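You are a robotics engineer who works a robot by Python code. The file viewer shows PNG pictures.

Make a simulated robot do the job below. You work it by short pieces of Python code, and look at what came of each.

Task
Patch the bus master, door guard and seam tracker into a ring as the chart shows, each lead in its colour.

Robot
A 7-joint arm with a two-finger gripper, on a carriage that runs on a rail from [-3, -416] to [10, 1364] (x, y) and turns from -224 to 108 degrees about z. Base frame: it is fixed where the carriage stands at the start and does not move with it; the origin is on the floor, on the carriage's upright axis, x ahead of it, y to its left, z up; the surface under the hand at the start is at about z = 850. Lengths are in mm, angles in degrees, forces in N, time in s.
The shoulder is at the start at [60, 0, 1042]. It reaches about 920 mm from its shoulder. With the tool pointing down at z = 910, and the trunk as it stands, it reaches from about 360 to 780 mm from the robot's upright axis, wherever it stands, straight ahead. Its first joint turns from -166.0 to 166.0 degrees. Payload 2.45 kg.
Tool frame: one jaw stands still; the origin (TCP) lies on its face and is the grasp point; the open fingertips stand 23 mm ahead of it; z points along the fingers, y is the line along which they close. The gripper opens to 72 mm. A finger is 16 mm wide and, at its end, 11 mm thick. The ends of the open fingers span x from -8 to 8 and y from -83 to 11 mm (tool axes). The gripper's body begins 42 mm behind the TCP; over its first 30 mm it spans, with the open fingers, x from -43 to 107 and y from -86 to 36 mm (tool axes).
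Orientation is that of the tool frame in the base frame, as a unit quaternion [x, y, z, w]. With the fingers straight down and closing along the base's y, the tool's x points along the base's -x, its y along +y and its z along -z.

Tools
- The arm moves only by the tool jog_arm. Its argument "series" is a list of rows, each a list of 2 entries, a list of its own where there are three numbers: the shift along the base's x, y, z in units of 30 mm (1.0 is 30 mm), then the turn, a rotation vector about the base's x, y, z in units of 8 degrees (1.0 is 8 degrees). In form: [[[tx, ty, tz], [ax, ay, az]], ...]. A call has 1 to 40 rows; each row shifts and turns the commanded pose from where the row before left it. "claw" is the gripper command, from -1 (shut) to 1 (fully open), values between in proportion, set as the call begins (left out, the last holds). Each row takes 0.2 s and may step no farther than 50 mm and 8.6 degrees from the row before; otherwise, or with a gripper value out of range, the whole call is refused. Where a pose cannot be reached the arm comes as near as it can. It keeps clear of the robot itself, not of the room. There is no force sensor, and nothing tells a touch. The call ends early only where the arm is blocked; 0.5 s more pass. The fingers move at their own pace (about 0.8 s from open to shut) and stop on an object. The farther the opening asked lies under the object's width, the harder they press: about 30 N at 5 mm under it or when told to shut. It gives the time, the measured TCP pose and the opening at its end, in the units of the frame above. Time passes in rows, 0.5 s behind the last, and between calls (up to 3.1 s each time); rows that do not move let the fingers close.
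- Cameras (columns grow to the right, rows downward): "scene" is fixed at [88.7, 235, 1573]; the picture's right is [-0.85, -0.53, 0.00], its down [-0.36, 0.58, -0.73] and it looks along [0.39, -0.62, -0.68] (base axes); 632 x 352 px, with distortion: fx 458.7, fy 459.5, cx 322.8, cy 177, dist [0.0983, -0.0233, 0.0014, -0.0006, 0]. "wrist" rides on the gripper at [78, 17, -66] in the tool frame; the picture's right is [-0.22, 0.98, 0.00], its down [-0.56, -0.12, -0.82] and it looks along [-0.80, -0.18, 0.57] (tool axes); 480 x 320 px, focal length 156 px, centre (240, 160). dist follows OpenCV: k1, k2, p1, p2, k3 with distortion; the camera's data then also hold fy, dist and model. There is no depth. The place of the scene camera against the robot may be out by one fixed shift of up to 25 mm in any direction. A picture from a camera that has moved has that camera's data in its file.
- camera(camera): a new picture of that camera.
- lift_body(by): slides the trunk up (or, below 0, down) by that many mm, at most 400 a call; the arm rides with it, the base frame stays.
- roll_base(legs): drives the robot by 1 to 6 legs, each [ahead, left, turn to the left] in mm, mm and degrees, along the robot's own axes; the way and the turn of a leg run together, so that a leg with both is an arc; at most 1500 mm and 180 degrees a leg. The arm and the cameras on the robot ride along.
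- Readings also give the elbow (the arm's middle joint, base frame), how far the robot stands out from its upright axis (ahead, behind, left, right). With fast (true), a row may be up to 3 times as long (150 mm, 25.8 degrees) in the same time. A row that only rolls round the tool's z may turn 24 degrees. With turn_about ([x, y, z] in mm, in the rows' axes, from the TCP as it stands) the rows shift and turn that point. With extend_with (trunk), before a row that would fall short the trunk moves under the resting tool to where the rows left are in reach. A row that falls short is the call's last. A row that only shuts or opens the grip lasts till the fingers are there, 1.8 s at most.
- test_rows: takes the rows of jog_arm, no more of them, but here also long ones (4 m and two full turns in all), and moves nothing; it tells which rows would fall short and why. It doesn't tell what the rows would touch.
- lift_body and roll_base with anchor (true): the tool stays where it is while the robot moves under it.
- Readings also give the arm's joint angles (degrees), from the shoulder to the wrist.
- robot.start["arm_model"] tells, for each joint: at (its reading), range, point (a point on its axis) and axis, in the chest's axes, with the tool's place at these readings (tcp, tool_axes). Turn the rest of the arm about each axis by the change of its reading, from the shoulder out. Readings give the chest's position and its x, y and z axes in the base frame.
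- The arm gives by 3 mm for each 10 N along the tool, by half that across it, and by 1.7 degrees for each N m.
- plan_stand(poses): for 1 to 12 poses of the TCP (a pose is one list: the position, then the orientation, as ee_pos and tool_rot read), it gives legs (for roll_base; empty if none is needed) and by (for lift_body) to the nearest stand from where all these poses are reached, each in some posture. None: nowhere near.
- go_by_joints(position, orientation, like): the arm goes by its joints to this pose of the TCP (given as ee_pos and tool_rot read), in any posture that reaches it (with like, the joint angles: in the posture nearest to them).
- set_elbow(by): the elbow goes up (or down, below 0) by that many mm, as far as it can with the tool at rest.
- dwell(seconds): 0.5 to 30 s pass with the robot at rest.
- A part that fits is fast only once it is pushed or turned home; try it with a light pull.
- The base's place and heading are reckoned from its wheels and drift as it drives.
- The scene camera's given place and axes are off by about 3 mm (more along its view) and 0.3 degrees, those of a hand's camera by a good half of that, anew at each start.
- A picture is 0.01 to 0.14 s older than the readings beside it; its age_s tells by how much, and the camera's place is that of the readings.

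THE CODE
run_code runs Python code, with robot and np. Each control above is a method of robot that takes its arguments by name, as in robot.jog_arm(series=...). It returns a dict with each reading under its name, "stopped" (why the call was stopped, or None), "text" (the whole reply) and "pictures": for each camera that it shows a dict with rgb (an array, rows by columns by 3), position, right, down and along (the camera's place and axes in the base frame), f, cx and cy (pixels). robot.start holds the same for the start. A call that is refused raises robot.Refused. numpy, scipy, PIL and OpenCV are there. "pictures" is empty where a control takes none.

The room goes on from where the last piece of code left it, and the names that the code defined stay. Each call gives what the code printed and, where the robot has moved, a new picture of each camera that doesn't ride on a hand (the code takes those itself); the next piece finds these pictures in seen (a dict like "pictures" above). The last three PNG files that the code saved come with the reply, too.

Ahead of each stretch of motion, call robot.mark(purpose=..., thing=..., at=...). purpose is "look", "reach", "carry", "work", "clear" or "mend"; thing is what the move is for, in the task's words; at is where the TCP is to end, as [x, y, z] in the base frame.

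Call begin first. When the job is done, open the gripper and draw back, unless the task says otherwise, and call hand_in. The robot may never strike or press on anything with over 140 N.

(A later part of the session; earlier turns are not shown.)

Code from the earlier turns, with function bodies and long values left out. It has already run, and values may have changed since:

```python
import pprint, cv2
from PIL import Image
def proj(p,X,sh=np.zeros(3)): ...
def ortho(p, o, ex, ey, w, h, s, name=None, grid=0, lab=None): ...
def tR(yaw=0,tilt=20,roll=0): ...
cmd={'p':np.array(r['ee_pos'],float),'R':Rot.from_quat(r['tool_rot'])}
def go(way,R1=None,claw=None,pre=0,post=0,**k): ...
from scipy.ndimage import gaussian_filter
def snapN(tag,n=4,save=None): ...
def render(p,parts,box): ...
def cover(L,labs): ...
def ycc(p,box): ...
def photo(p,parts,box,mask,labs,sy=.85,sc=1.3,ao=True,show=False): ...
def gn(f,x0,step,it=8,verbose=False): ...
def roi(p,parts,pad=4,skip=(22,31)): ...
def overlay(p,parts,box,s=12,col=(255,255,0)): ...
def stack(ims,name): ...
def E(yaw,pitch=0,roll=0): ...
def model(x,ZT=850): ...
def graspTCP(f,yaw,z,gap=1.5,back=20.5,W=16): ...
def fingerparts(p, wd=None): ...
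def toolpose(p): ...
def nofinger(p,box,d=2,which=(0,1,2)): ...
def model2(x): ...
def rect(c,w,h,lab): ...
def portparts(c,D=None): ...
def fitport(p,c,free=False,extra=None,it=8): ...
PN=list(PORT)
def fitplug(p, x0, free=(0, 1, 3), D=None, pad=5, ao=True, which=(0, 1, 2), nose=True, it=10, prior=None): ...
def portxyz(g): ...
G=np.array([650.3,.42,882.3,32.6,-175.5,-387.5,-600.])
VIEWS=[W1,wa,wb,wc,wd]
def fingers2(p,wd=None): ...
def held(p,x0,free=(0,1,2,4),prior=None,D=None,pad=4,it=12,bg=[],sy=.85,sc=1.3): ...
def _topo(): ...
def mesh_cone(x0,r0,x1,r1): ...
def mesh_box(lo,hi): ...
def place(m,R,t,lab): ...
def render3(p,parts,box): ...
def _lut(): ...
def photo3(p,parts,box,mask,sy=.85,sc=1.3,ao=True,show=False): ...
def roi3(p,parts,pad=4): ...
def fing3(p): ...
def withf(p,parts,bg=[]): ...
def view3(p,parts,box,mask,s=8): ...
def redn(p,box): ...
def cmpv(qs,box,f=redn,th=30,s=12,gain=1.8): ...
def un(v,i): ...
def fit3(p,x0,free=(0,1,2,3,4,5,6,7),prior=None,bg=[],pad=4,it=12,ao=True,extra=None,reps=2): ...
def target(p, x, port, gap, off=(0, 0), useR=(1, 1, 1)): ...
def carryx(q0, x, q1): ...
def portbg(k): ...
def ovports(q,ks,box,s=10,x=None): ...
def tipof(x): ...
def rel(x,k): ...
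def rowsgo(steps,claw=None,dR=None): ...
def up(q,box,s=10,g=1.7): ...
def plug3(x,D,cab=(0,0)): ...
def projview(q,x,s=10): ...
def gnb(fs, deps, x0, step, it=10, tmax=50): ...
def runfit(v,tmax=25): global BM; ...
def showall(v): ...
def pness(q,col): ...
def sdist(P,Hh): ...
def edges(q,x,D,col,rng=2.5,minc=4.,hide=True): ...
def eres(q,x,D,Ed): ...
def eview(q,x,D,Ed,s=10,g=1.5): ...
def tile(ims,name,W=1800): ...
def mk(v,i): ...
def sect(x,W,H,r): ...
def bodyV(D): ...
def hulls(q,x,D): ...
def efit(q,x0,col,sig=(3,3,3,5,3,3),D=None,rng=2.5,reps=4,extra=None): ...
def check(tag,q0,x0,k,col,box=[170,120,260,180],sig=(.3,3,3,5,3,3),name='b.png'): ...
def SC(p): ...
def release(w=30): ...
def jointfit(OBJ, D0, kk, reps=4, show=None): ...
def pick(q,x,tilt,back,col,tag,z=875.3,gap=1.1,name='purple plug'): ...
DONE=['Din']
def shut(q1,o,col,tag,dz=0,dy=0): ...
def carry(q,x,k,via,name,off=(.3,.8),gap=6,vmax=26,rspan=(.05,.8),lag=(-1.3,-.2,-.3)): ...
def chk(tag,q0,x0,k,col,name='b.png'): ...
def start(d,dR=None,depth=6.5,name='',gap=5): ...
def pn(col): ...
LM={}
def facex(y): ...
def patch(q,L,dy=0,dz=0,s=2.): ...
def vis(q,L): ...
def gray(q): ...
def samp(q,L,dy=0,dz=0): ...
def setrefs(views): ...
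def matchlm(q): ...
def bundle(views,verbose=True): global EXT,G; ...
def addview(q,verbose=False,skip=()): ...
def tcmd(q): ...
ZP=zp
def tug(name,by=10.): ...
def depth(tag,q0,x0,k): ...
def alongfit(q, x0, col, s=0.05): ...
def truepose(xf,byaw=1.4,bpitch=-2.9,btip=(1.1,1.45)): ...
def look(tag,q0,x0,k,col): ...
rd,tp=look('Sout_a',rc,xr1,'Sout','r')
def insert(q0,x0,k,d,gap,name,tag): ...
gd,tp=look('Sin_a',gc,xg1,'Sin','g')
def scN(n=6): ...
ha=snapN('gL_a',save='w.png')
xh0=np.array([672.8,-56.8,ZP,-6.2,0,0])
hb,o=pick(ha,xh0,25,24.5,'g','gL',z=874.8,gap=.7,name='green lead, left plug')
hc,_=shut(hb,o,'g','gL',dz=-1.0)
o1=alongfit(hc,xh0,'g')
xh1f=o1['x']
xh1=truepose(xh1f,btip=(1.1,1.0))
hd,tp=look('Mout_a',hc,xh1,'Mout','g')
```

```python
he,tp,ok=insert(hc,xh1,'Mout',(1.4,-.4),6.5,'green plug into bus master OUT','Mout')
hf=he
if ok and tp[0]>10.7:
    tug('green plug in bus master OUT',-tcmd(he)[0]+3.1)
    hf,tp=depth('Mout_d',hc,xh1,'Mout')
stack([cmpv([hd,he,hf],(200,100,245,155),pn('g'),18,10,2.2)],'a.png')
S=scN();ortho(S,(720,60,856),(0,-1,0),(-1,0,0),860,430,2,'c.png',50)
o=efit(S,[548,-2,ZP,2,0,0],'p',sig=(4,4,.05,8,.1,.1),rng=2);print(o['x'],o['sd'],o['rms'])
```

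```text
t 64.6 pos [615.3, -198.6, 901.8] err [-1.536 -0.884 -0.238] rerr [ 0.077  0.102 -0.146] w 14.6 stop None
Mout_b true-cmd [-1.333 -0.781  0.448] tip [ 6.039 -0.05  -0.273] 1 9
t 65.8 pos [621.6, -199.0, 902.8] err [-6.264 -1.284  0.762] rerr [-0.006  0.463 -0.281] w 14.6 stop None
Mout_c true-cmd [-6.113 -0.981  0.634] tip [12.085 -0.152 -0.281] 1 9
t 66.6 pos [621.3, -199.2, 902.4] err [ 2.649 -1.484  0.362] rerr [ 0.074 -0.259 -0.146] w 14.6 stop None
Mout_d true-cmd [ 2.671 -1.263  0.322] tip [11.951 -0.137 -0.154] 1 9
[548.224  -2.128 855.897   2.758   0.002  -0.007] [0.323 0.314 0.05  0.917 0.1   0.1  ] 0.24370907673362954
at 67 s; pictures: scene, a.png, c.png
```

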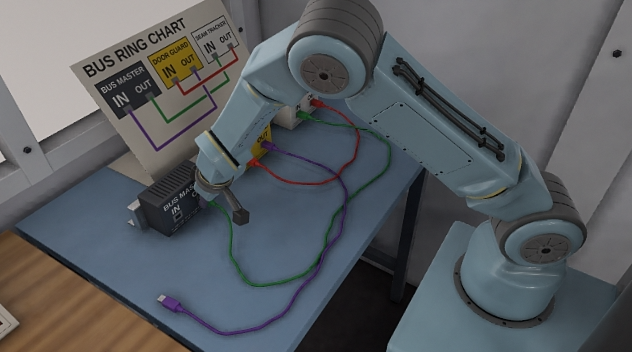

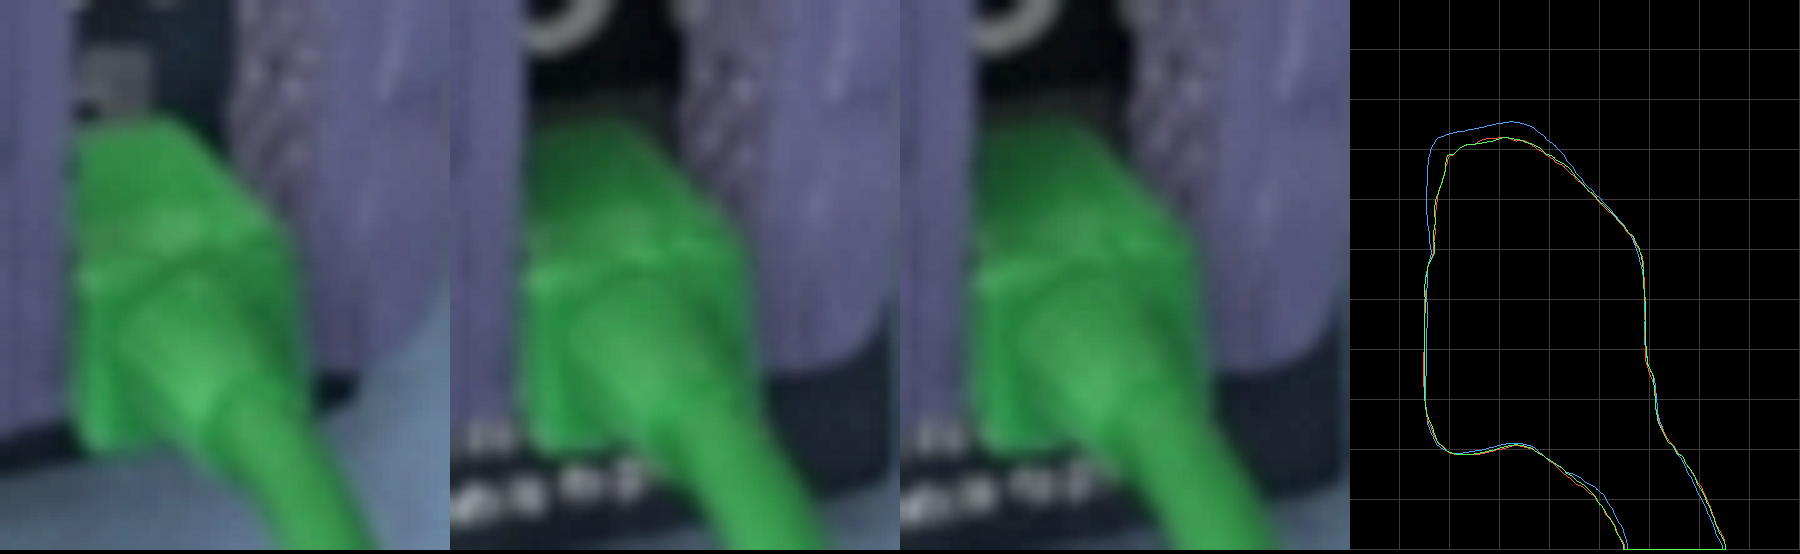

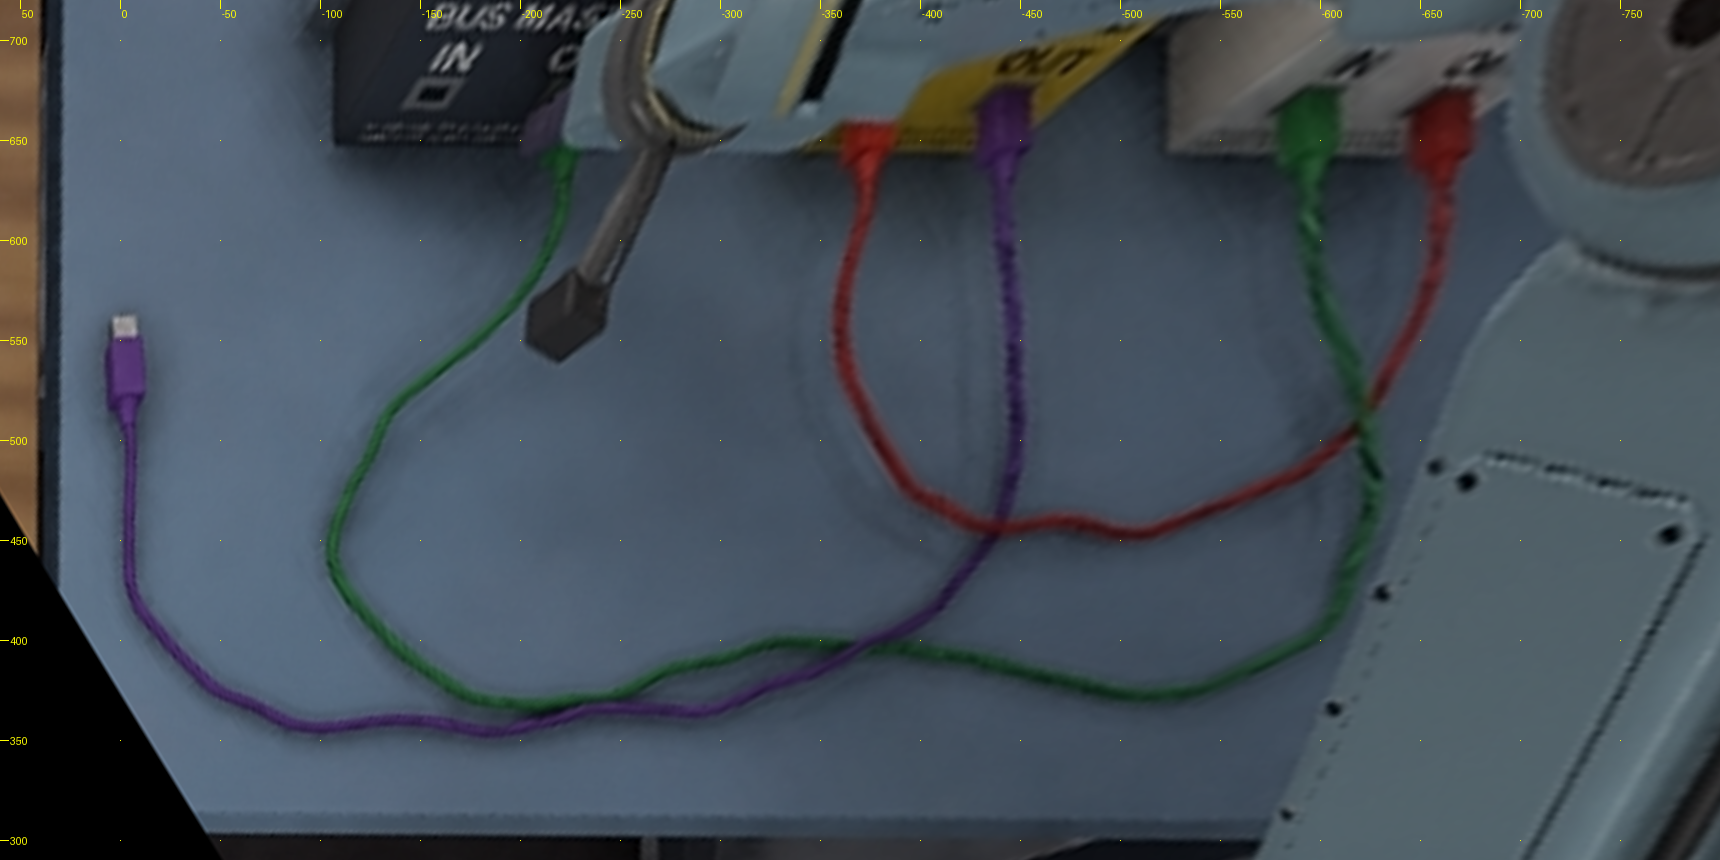

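```python
DONE.append('Mout')
release()
g=graspTCP([547,-4.6],2.8,897,gap=2.,back=24.5);print(g)
c=cmd['p'].copy()
robot.mark(purpose='reach',thing='purple lead, left plug',at=[524.,4.,875.])
r=go([c+[-1,2.5,8],c+[-10,4,30],[572,-105,942],g+[3,-8,16],g],tR(2.8,20),vmax=36,rspan=(.15,.9))
print(r['joint angles'],r['elbow'])
qa=snapN('pL_a',save='w.png');addview(qa,True,skip=DONE);print(tcmd(qa),list(qa['ports']),len(qa['lm']))
o=efit(qa['ba'],[547,-4.6,ZP+.1,3,-2.2,0],'p',sig=(4,4,.05,5,.3,1),rng=4);print(o['x'],o['sd'],o['rms'],truepose(o['x']))
tile([o['im']],'a.png')
```

```text
t 67.4 pos [617.8, -198.2, 903.6] err [-0.851 -0.484  1.562] rerr [-0.037 -0.258 -0.172] w 29.7 stop None
[522.041   4.191 897.   ]
t 70.1 pos [521.0, 2.8, 897.0] err [-1.041 -1.391  0.   ] rerr [ 0.018 -0.168 -0.237] w 29.7 stop None
[-63.2, 48.6, -34.1, 101.2, 26.6, 26.0, 4.0] [222.9, -62.1, 1285.6]
cost 176 663 G [ 647.369    0.368  883.478   32.009 -176.187 -386.101 -596.277] ext [-0.28   0.214  0.017  0.052 -0.02   0.048]
[-1.844 -1.754  0.178] [] 2
[548.471  -5.721 855.989   3.057  -2.213  -1.041] [0.205 0.139 0.05  0.362 0.284 0.688] 0.25783810904292925 [548.51   -6.527 855.146   1.657   0.687   0.   ]
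at 70 s; pictures: scene, w.png, a.png
```

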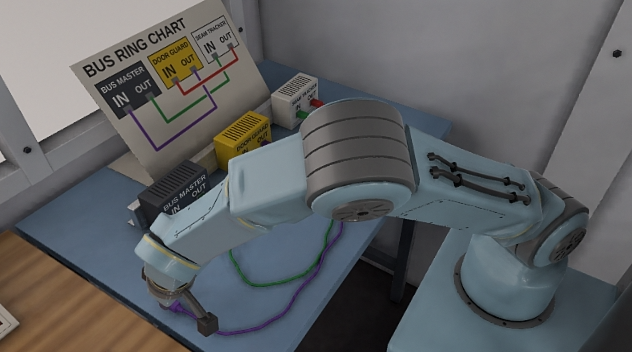

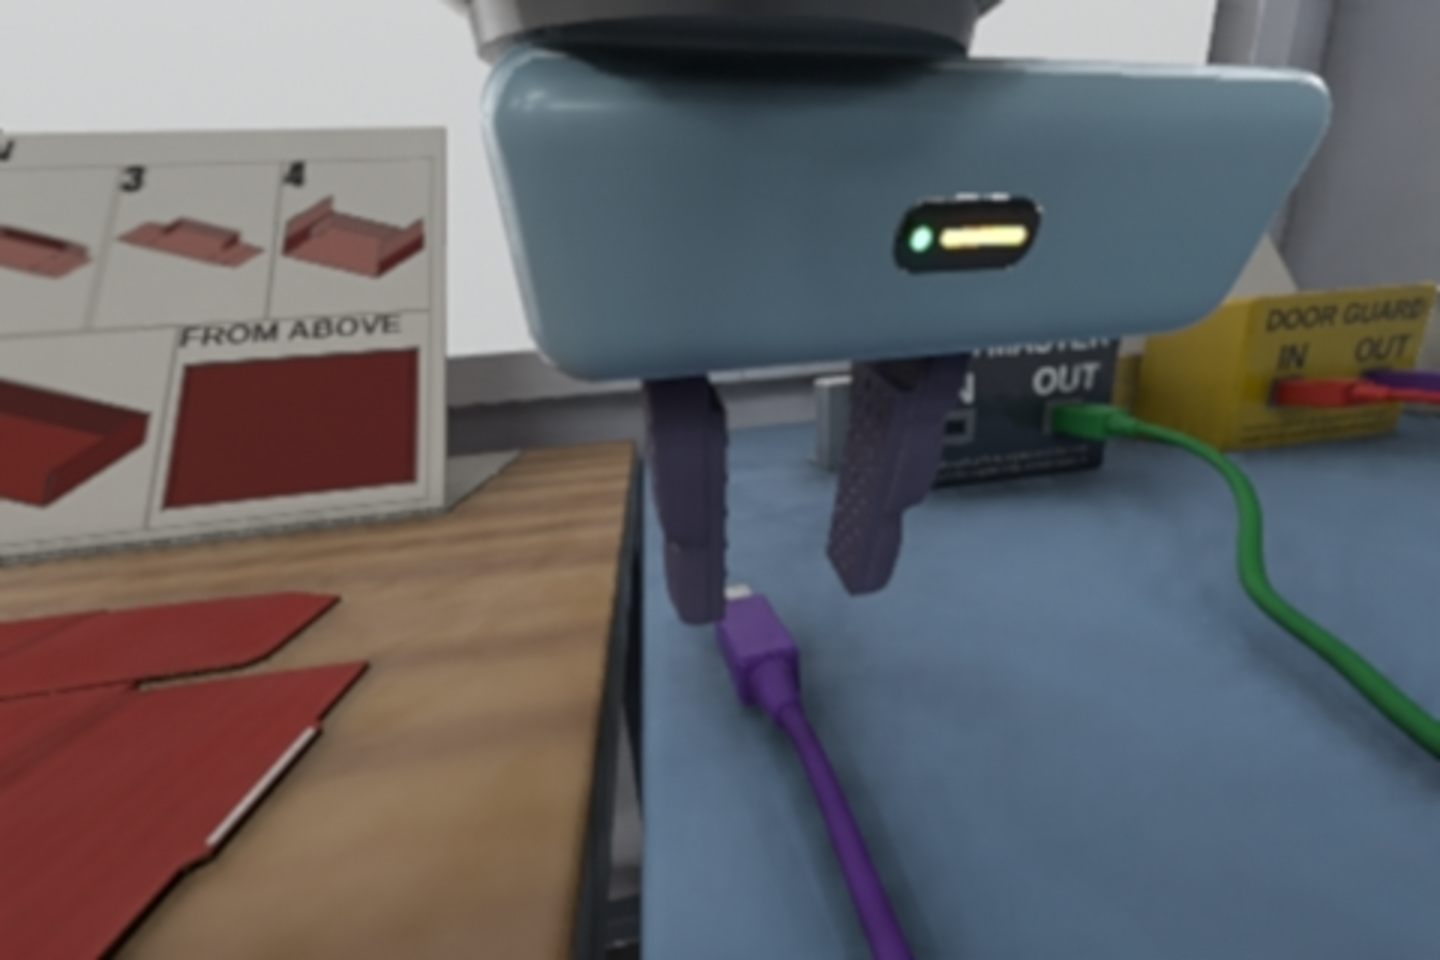

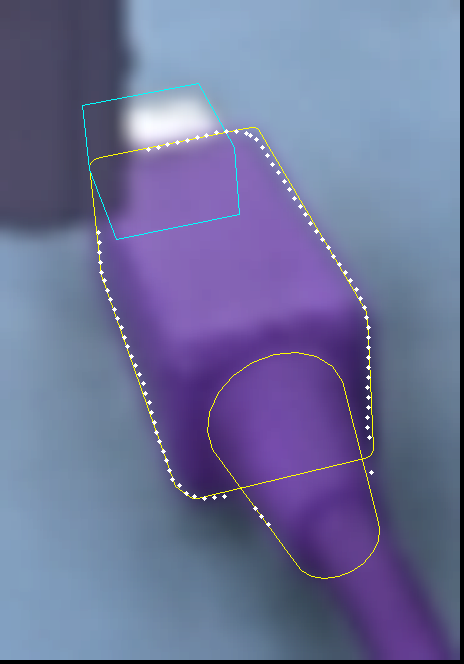

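```python
xq=np.array([548.2,-5.6,ZP,2.8,0,0])
qb,o=pick(qa,xq,20,22,'p','pL',z=874.4,gap=2.3,name='purple lead, left plug')
assert abs(tcmd(qb)[2])<2.2
qc,_=shut(qb,o,'p','pL')
for q in(qa,qb,qc): o1=alongfit(q,xq,'p');print(q['tag'],o1['x'],o1['rms'],truepose(o1['x']),list(q['ports']),len(q['lm']))
xq0=o1['x']
```

```text
t 71.1 pos [527.0, 1.3, 874.8] err [ 1.284 -2.463  0.4  ] rerr [ 0.018 -0.168 -0.237] w 30.1 stop None
true-cmd [-0.138 -2.51   0.669] plug [547.663  -6.228 855.919   3.189  -0.47   -0.141] in tool [ 0.319 -8.718 20.371] []
t 71.9 pos [527.0, 1.3, 874.8] err [ 1.284 -2.463  0.4  ] rerr [ 0.018 -0.168 -0.237] w 14.7 stop None
true-cmd [-0.112 -2.528  0.46 ] held [547.742  -5.892 855.977   3.602  -1.648  -0.156] 0.24 in tool [ 0.255 -8.459 20.445] tool yaw [ 2.677 -0.108  0.188]
pL_a [548.205  -5.658 855.928   3.228  -1.554  -2.646] 0.22861093293304818 [548.253  -6.463 855.085   1.828   1.346   0.   ] [] 2
pL_c [548.235  -6.351 855.913   3.56   -1.865  -0.229] 0.19332246242204745 [548.284  -7.156 855.07    2.16    1.035   0.   ] [] 4
pL_d [548.207  -5.855 856.1     3.989  -2.767   0.487] 0.2362767638193856 [548.253  -6.661 855.257   2.589   0.133   0.   ] ['Min'] 5
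at 72 s; pictures: scene, a.png
```

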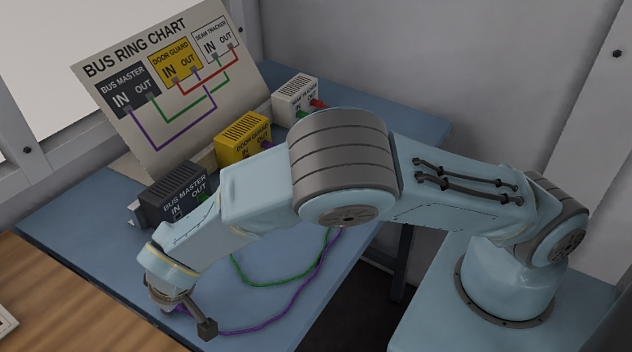

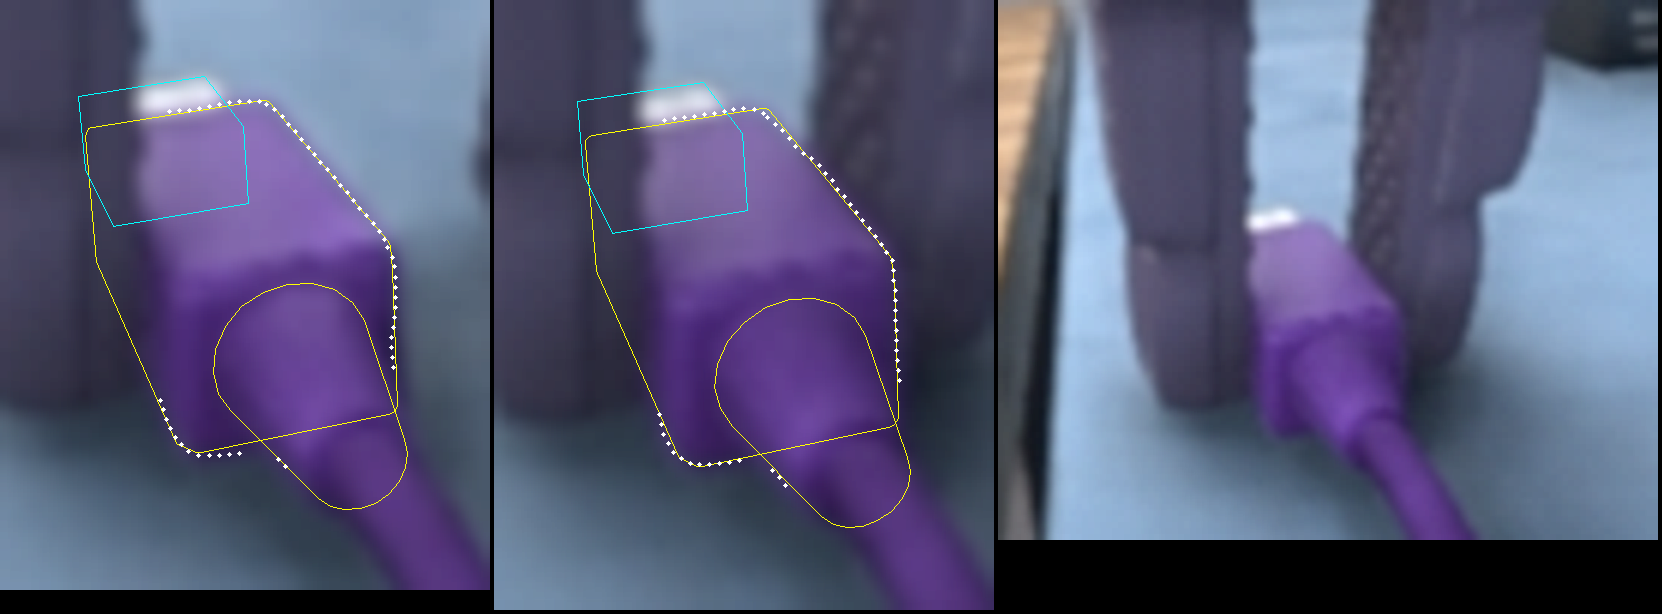

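```python
xq[0]=547.5
xq1=truepose(alongfit(qc,xq,'p')['x']);xq1[4]=0;print(xq1)
carry(qc,xq1,'Min',lambda c,p:[c+[2,-3,16],[552,-55,928],[585,p[1]+12,p[2]+12]],'purple lead to bus master IN',off=(0,.1),gap=6,rspan=(.1,.8),lag=(-1.3,-.5,.6),vmax=30)
qd,tp=look('Min_a',qc,xq1,'Min','p')
Image.fromarray(qd['rgb']).resize((1440,960),Image.BICUBIC).rotate(180).save('w.png')
```

```text
[547.551  -6.5   855.505   2.459   0.      0.   ]
goal [ 610.695 -134.792  902.349] [-0.132 -0.108  0.188]
t 74.3 pos [611.9, -137.8, 903.6] err [ 1.205 -3.008  1.251] rerr [-0.208  0.073  0.245] w 14.7 stop None
[-40.2, 46.4, -26.5, 99.5, 24.8, 24.5, -9.4] [312.3, -148.2, 1298.3]
Min_a true-cmd [ 1.546 -2.15   1.41 ] tip [-3.261 -1.996  0.932] 0 4
pose [ 633.696 -146.111  884.459   -0.217    0.211   -0.104]
at 74 s; pictures: scene, a.png, w.png
```

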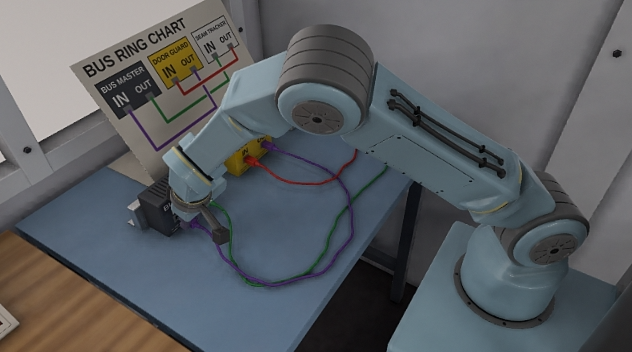

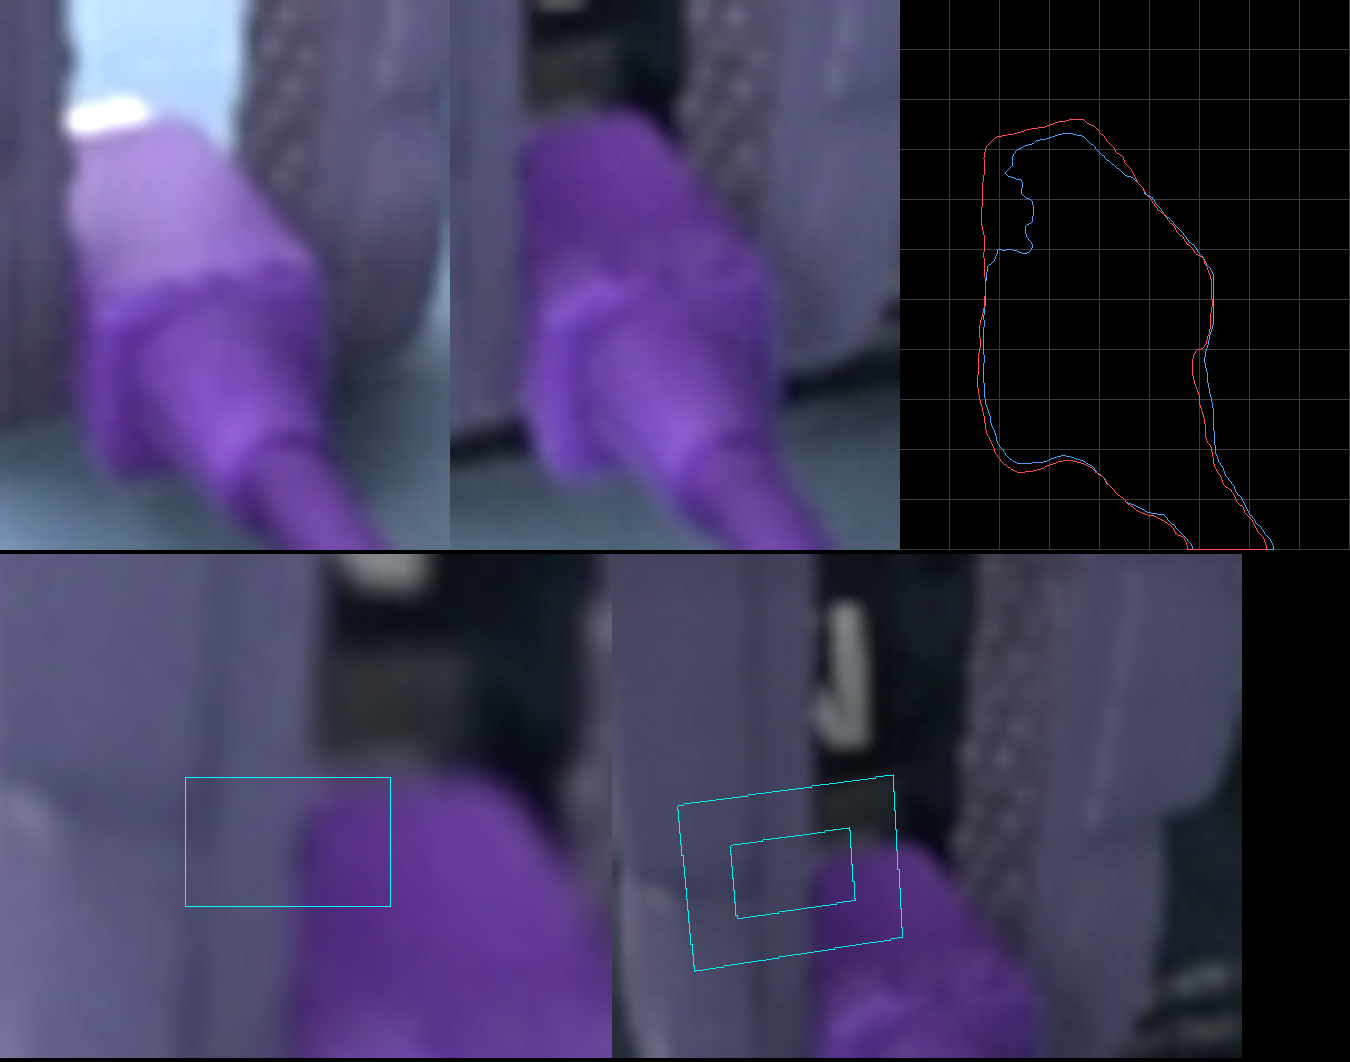

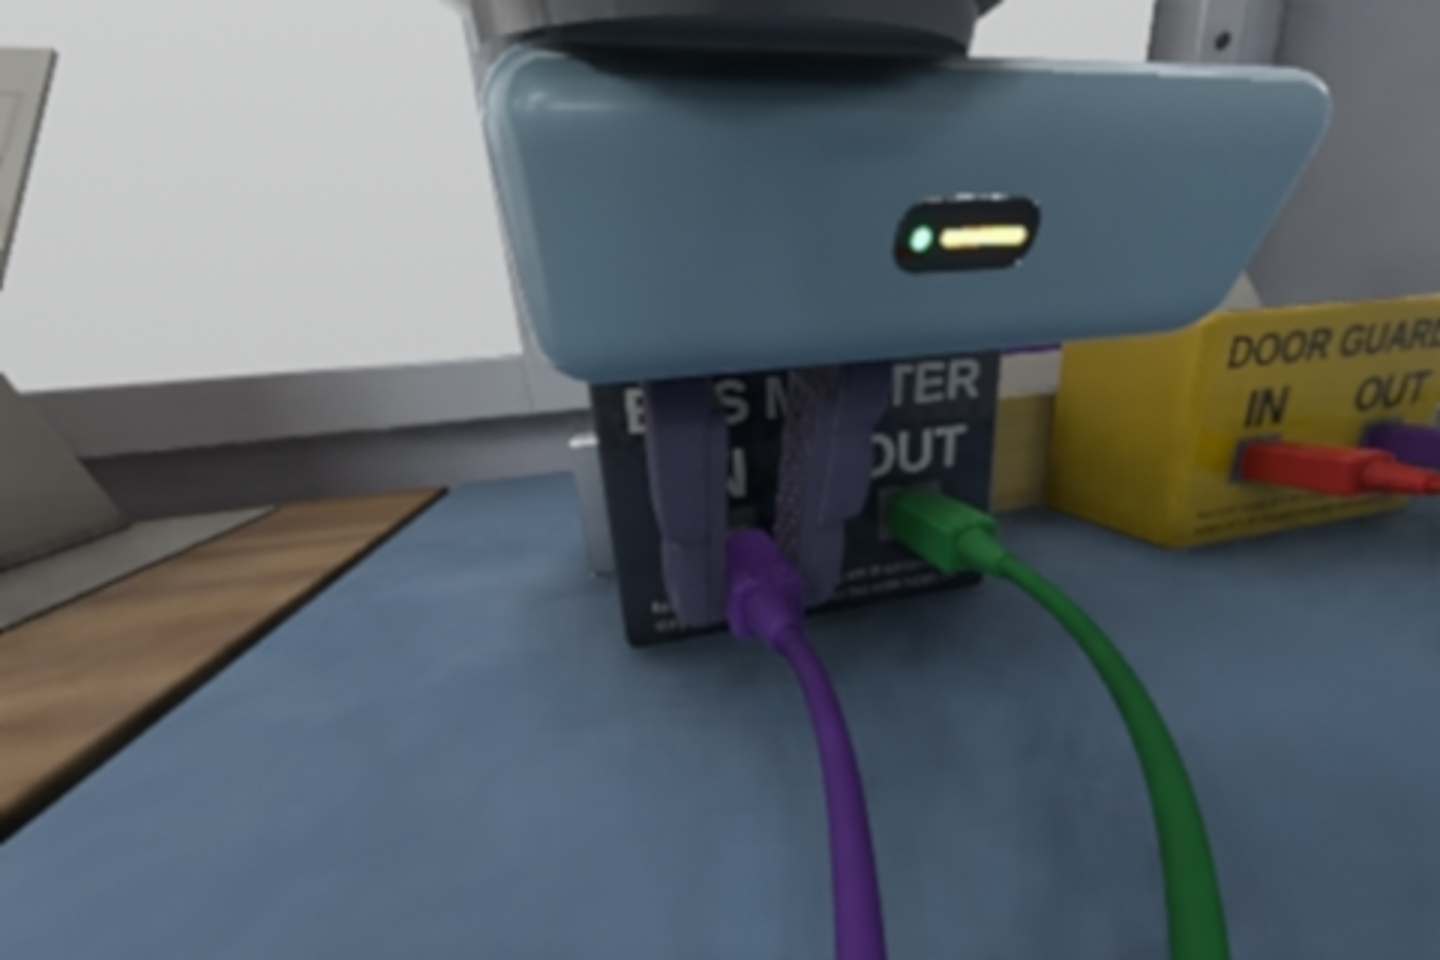

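```python
robot.mark(purpose='carry',thing='purple lead to bus master IN',at=list(map(float,cmd['p']+[3,2,-.8])))
r=rowsgo([(1,1.2,-.5),(1,.8,-.3),(1,0,0)])
qe,tp=look('Min_a2',qc,xq1,'Min','p')
```

```text
t 75.2 pos [614.7, -133.0, 902.9] err [ 1.005 -0.208  1.351] rerr [-0.208  0.073  0.245] w 14.7 stop None
Min_a2 true-cmd [-0.423 -1.586  0.689] tip [-2.3    0.592 -0.643] 0 0
pose [ 634.684 -143.523  882.898   -0.247    0.289   -0.007]
at 75 s; pictures: scene, a.png
```

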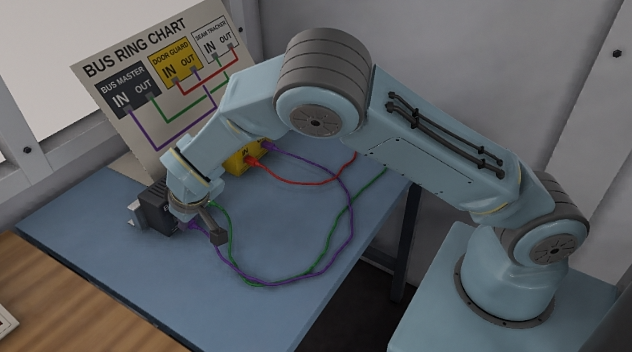

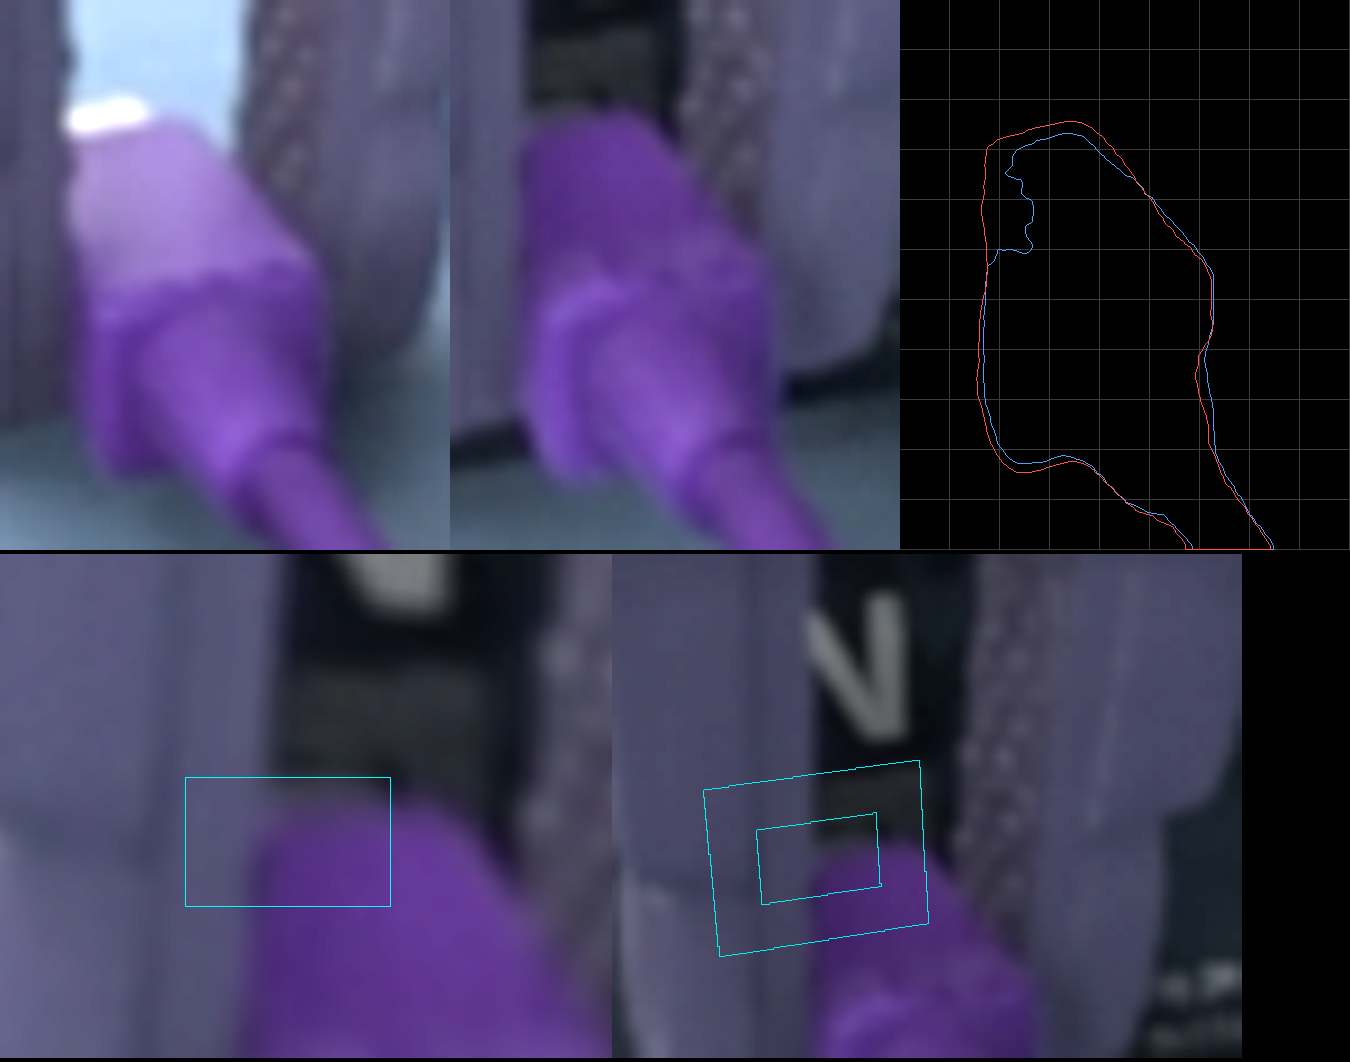

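```python
def matchlm(q,verbose=False):
    b=q['ba'];q['lm']=q.get('lm',{})
    for k,L in LM.items():
        if L['ref'] is None or k in q['lm']: continue
        o=vis(b,L)
        if verbose and o: print(k,round(o[0].mean(),2),round(o[1],2))
        if not o or o[0].mean()<.45 or o[1]>2.3: continue
        ok=o[0]&L['ro'][0];su=[np.sqrt(max(o[i]**2-L['ro'][i]**2,0))*1.8+.01 for i in(2,1)];sv=[np.sqrt(max(L['ro'][i]**2-o[i]**2,0))*1.8+.01 for i in(2,1)]
        A=gaussian_filter(L['ref'],su);yy,xx=np.mgrid[-1:1:A.shape[0]*1j,-1:1:A.shape[1]*1j];B=np.array([A[ok],(A*xx)[ok],np.ones(ok.sum()),xx[ok],yy[ok],(xx*xx)[ok]]).T;Q,_=np.linalg.qr(B);Q0,_=np.linalg.qr(B[:,2:])
        def f(d):
            y=gaussian_filter(samp(b,L,*d),sv)[ok];y=y-Q0@(Q0.T@y);y/=np.linalg.norm(y);return y-Q@(Q.T@y)
        d0=min([(a,c) for a in np.arange(-4,4.1,1) for c in np.arange(-2,2.1,1)],key=lambda d:np.sum(f(d)**2))
        d,rms,_=gn(f,d0,[.25,.25],8);c=1-np.sum(f(d)**2)
        if verbose:print('   ',d,round(c,2))
        if c>.8 and np.abs(d).max()<4.5:
            y=L['y']+d[0];q['lm'][k]=proj(b,[facex(y),y,L['z']+d[1]])
matchlm(qe,True);matchlm(qd);bundle(VIEWS)
for q in(qd,qe):print(tcmd(q),rel(carryx(qc['ba'],xq1,q['ba']),'Min'),list(q['lm']))
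tile([np.clip(ovports(q['ba'],PN,[170,120,260,176],9)*1.4,0,255).astype(np.uint8) for q in(qd,qe)],'a.png')
```

```text
Mt1 0.02 0.85
Min 0.22 0.91
Mout 0.78 1.05
    [-2.881 -0.861] 0.98
Ms1 0.0 0.97
Ms2 0.58 1.14
    [-0.761 -1.18 ] 0.94
Dt1 0.95 1.39
    [-3.151 -0.706] 0.95
Dt2 1.0 1.51
    [-2.883 -0.838] 0.96
Din 1.0 1.45
    [-3.221 -0.807] 0.92
Ds1 1.0 1.5
    [-2.92  -1.061] 0.86
Ds2 0.14 1.71
cost 221 707 G [ 647.372    0.363  883.491   31.998 -176.178 -386.134 -596.27 ] ext [-0.311  0.243  0.029  0.045 -0.007  0.049]
[ 1.276 -2.438  1.373] [-3.537 -2.304  0.916] ['Mout', 'Dt1', 'Din', 'Ds1', 'Ms2', 'Dt2']
[ 0.346 -1.191  1.194] [-1.496  0.991 -0.094] ['Mout', 'Ms2', 'Dt1', 'Dt2', 'Din', 'Ds1']
at 75 s; pictures: a.png
```

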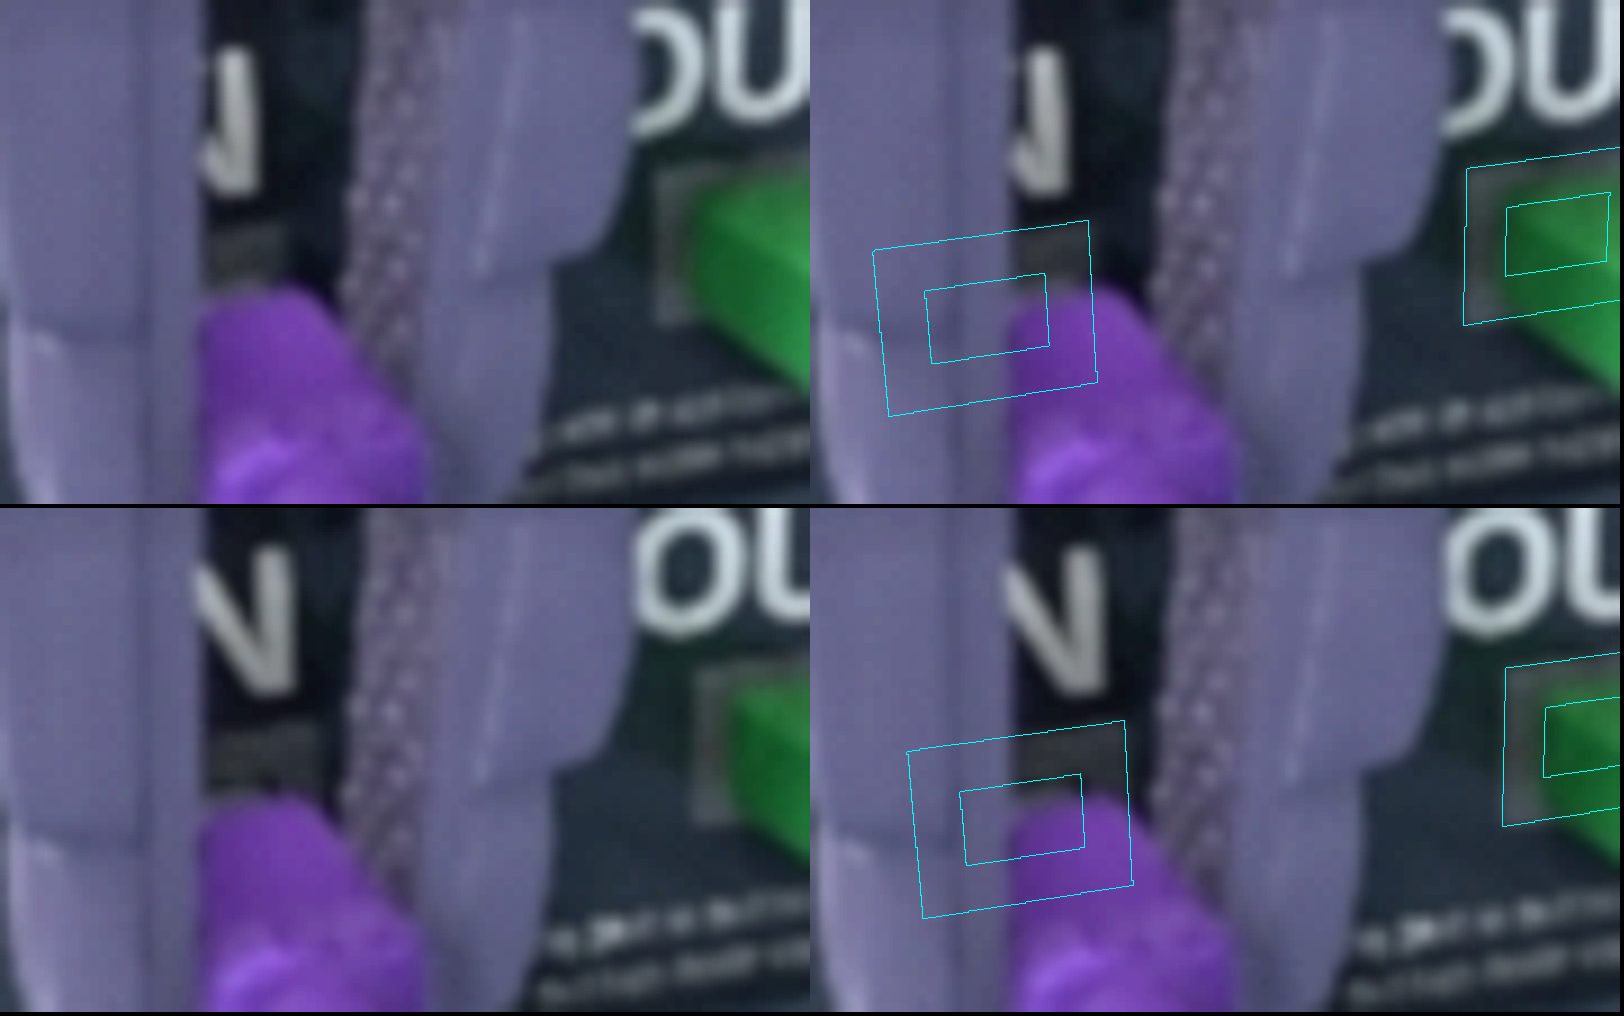

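```python
qf,tp,ok=insert(qc,xq1,'Min',(-.7,.1),1.8,'purple plug into bus master IN','Min')
qg=qf
if ok and tp[0]>10.7:
    tug('purple plug in bus master IN',-tcmd(qf)[0]+3.1)
    qg,tp=depth('Min_d',qc,xq1,'Min')
stack([cmpv([qe,qf,qg],(200,100,245,155),pn('p'),24,10,2.2)],'a.png')
```

```text
t 76.1 pos [616.5, -133.9, 901.2] err [-5.495 -0.408 -0.449] rerr [-0.128  0.77  -0.205] w 14.7 stop None
Min_b true-cmd [-6.569 -0.096  0.63 ] tip [-0.435  1.156 -0.96 ] 0 6
NOT IN
at 76 s; pictures: scene, a.png
```

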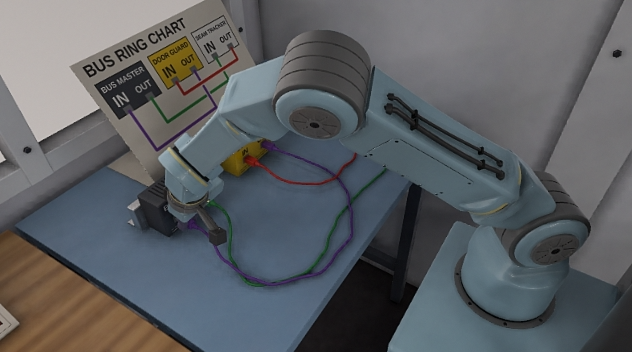

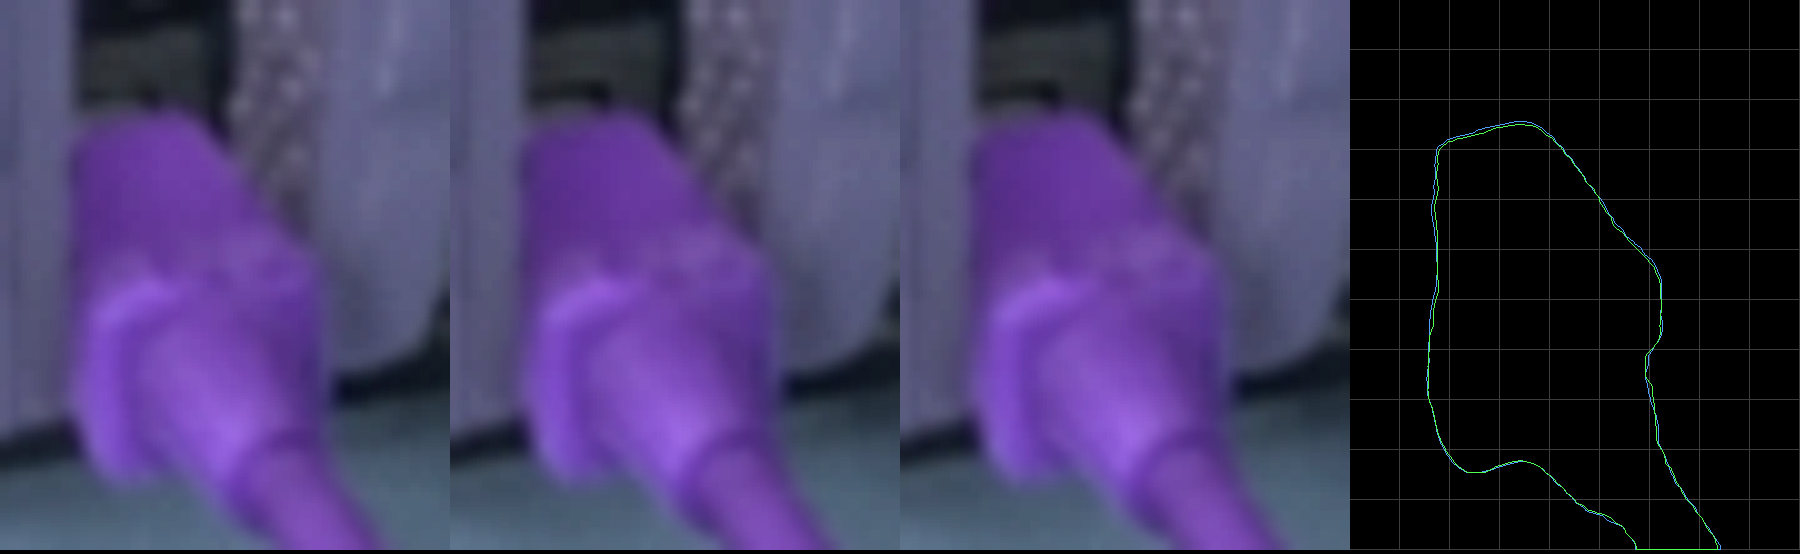

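```python
def noseview(q,k,tp):
    P=portxyz(G)[k];gp=-tp[0]+1.3
    im=np.array(ortho(q['ba'],(P[0]-gp,P[1]+4,P[2]+12),(0,-1,0),(0,0,-1),20,16,22));g=150/np.percentile(im,90);im=np.ascontiguousarray(np.clip(im*max(g,1.5),0,255).astype(np.uint8))
    cv2.rectangle(im,(int((4-5.7)*22),int((12-3.6)*22)),(int((4+5.7)*22),int((12+3.6)*22)),(0,255,255),1);return im
robot.mark(purpose='mend',thing='purple plug into bus master IN',at=list(map(float,cmd['p']+[-9.5,-1,1.2])))
r=rowsgo([(-4,0,0),(-3.5,-.5,.6),(-2,-.5,.6)])
qh,tp2=depth('Min_c2',qc,xq1,'Min')
tile([noseview(gd,'Sin',[-5.5]),noseview(rd,'Sout',[-5.6]),noseview(qf,'Min',tp),noseview(qh,'Min',tp2)],'a.png')
```

```text
t 77.1 pos [613.2, -133.6, 903.0] err [0.705 0.892 0.151] rerr [-0.188  0.073  0.132] w 14.7 stop None
Min_c2 true-cmd [0.027 0.337 0.04 ] tip [-3.062  0.663  0.081] 0 6
at 77 s; pictures: scene, a.png
```

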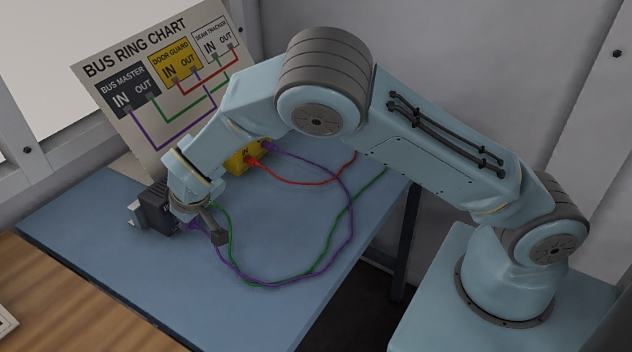

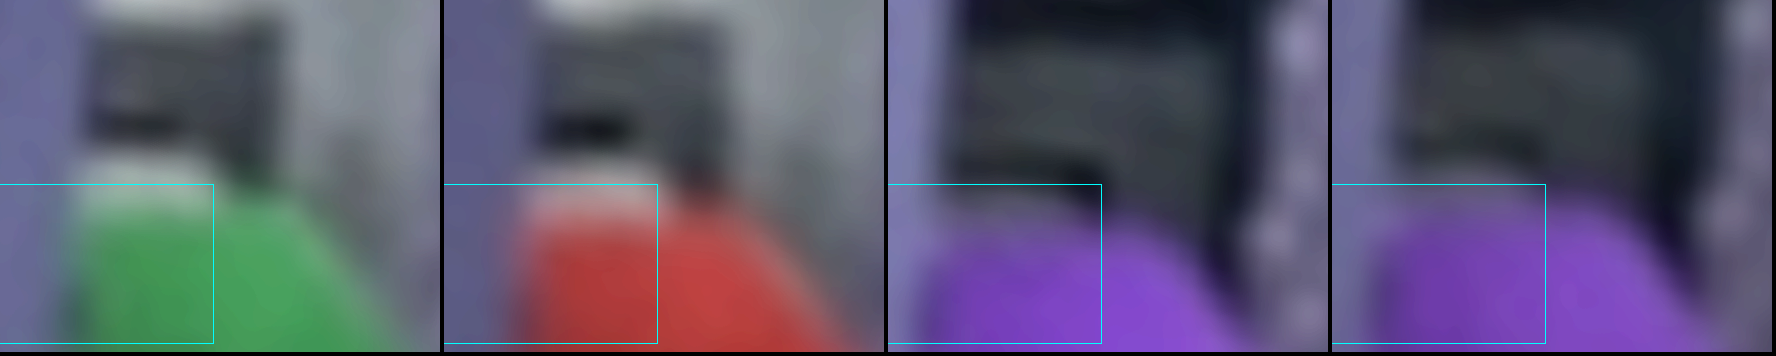

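```python
qi,tp,ok=insert(qc,xq1,'Min',(-1.3,.1),2.6,'purple plug into bus master IN','Min2')
qj=qi
if ok and tp[0]>10.5:
    tug('purple plug in bus master IN',-tcmd(qi)[0]+3.1)
    qj,tp=depth('Min_d',qc,xq1,'Min')
stack([cmpv([qh,qi,qj],(200,100,245,155),pn('p'),24,10,2.2)],'a.png')
```

```text
t 78.2 pos [620.7, -135.5, 902.6] err [-0.895  0.292 -0.349] rerr [-0.095  0.298  0.265] w 14.7 stop None
Min2_b true-cmd [-0.693 -0.26  -0.618] tip [ 5.31  -1.211 -0.55 ] 0 6
t 79.3 pos [627.7, -135.0, 902.7] err [-6.292  0.792 -0.249] rerr [-0.26   0.77  -0.113] w 14.7 stop None
Min2_c true-cmd [-5.992 -0.216 -0.308] tip [12.166 -1.269 -0.543] 0 4
t 80.1 pos [627.3, -135.2, 902.4] err [ 2.399  0.592 -0.549] rerr [-0.116  0.072  0.377] w 14.7 stop None
Min_d true-cmd [ 2.451 -0.339 -0.435] tip [11.858 -1.168 -0.246] 0 5
at 80 s; pictures: scene, a.png
```

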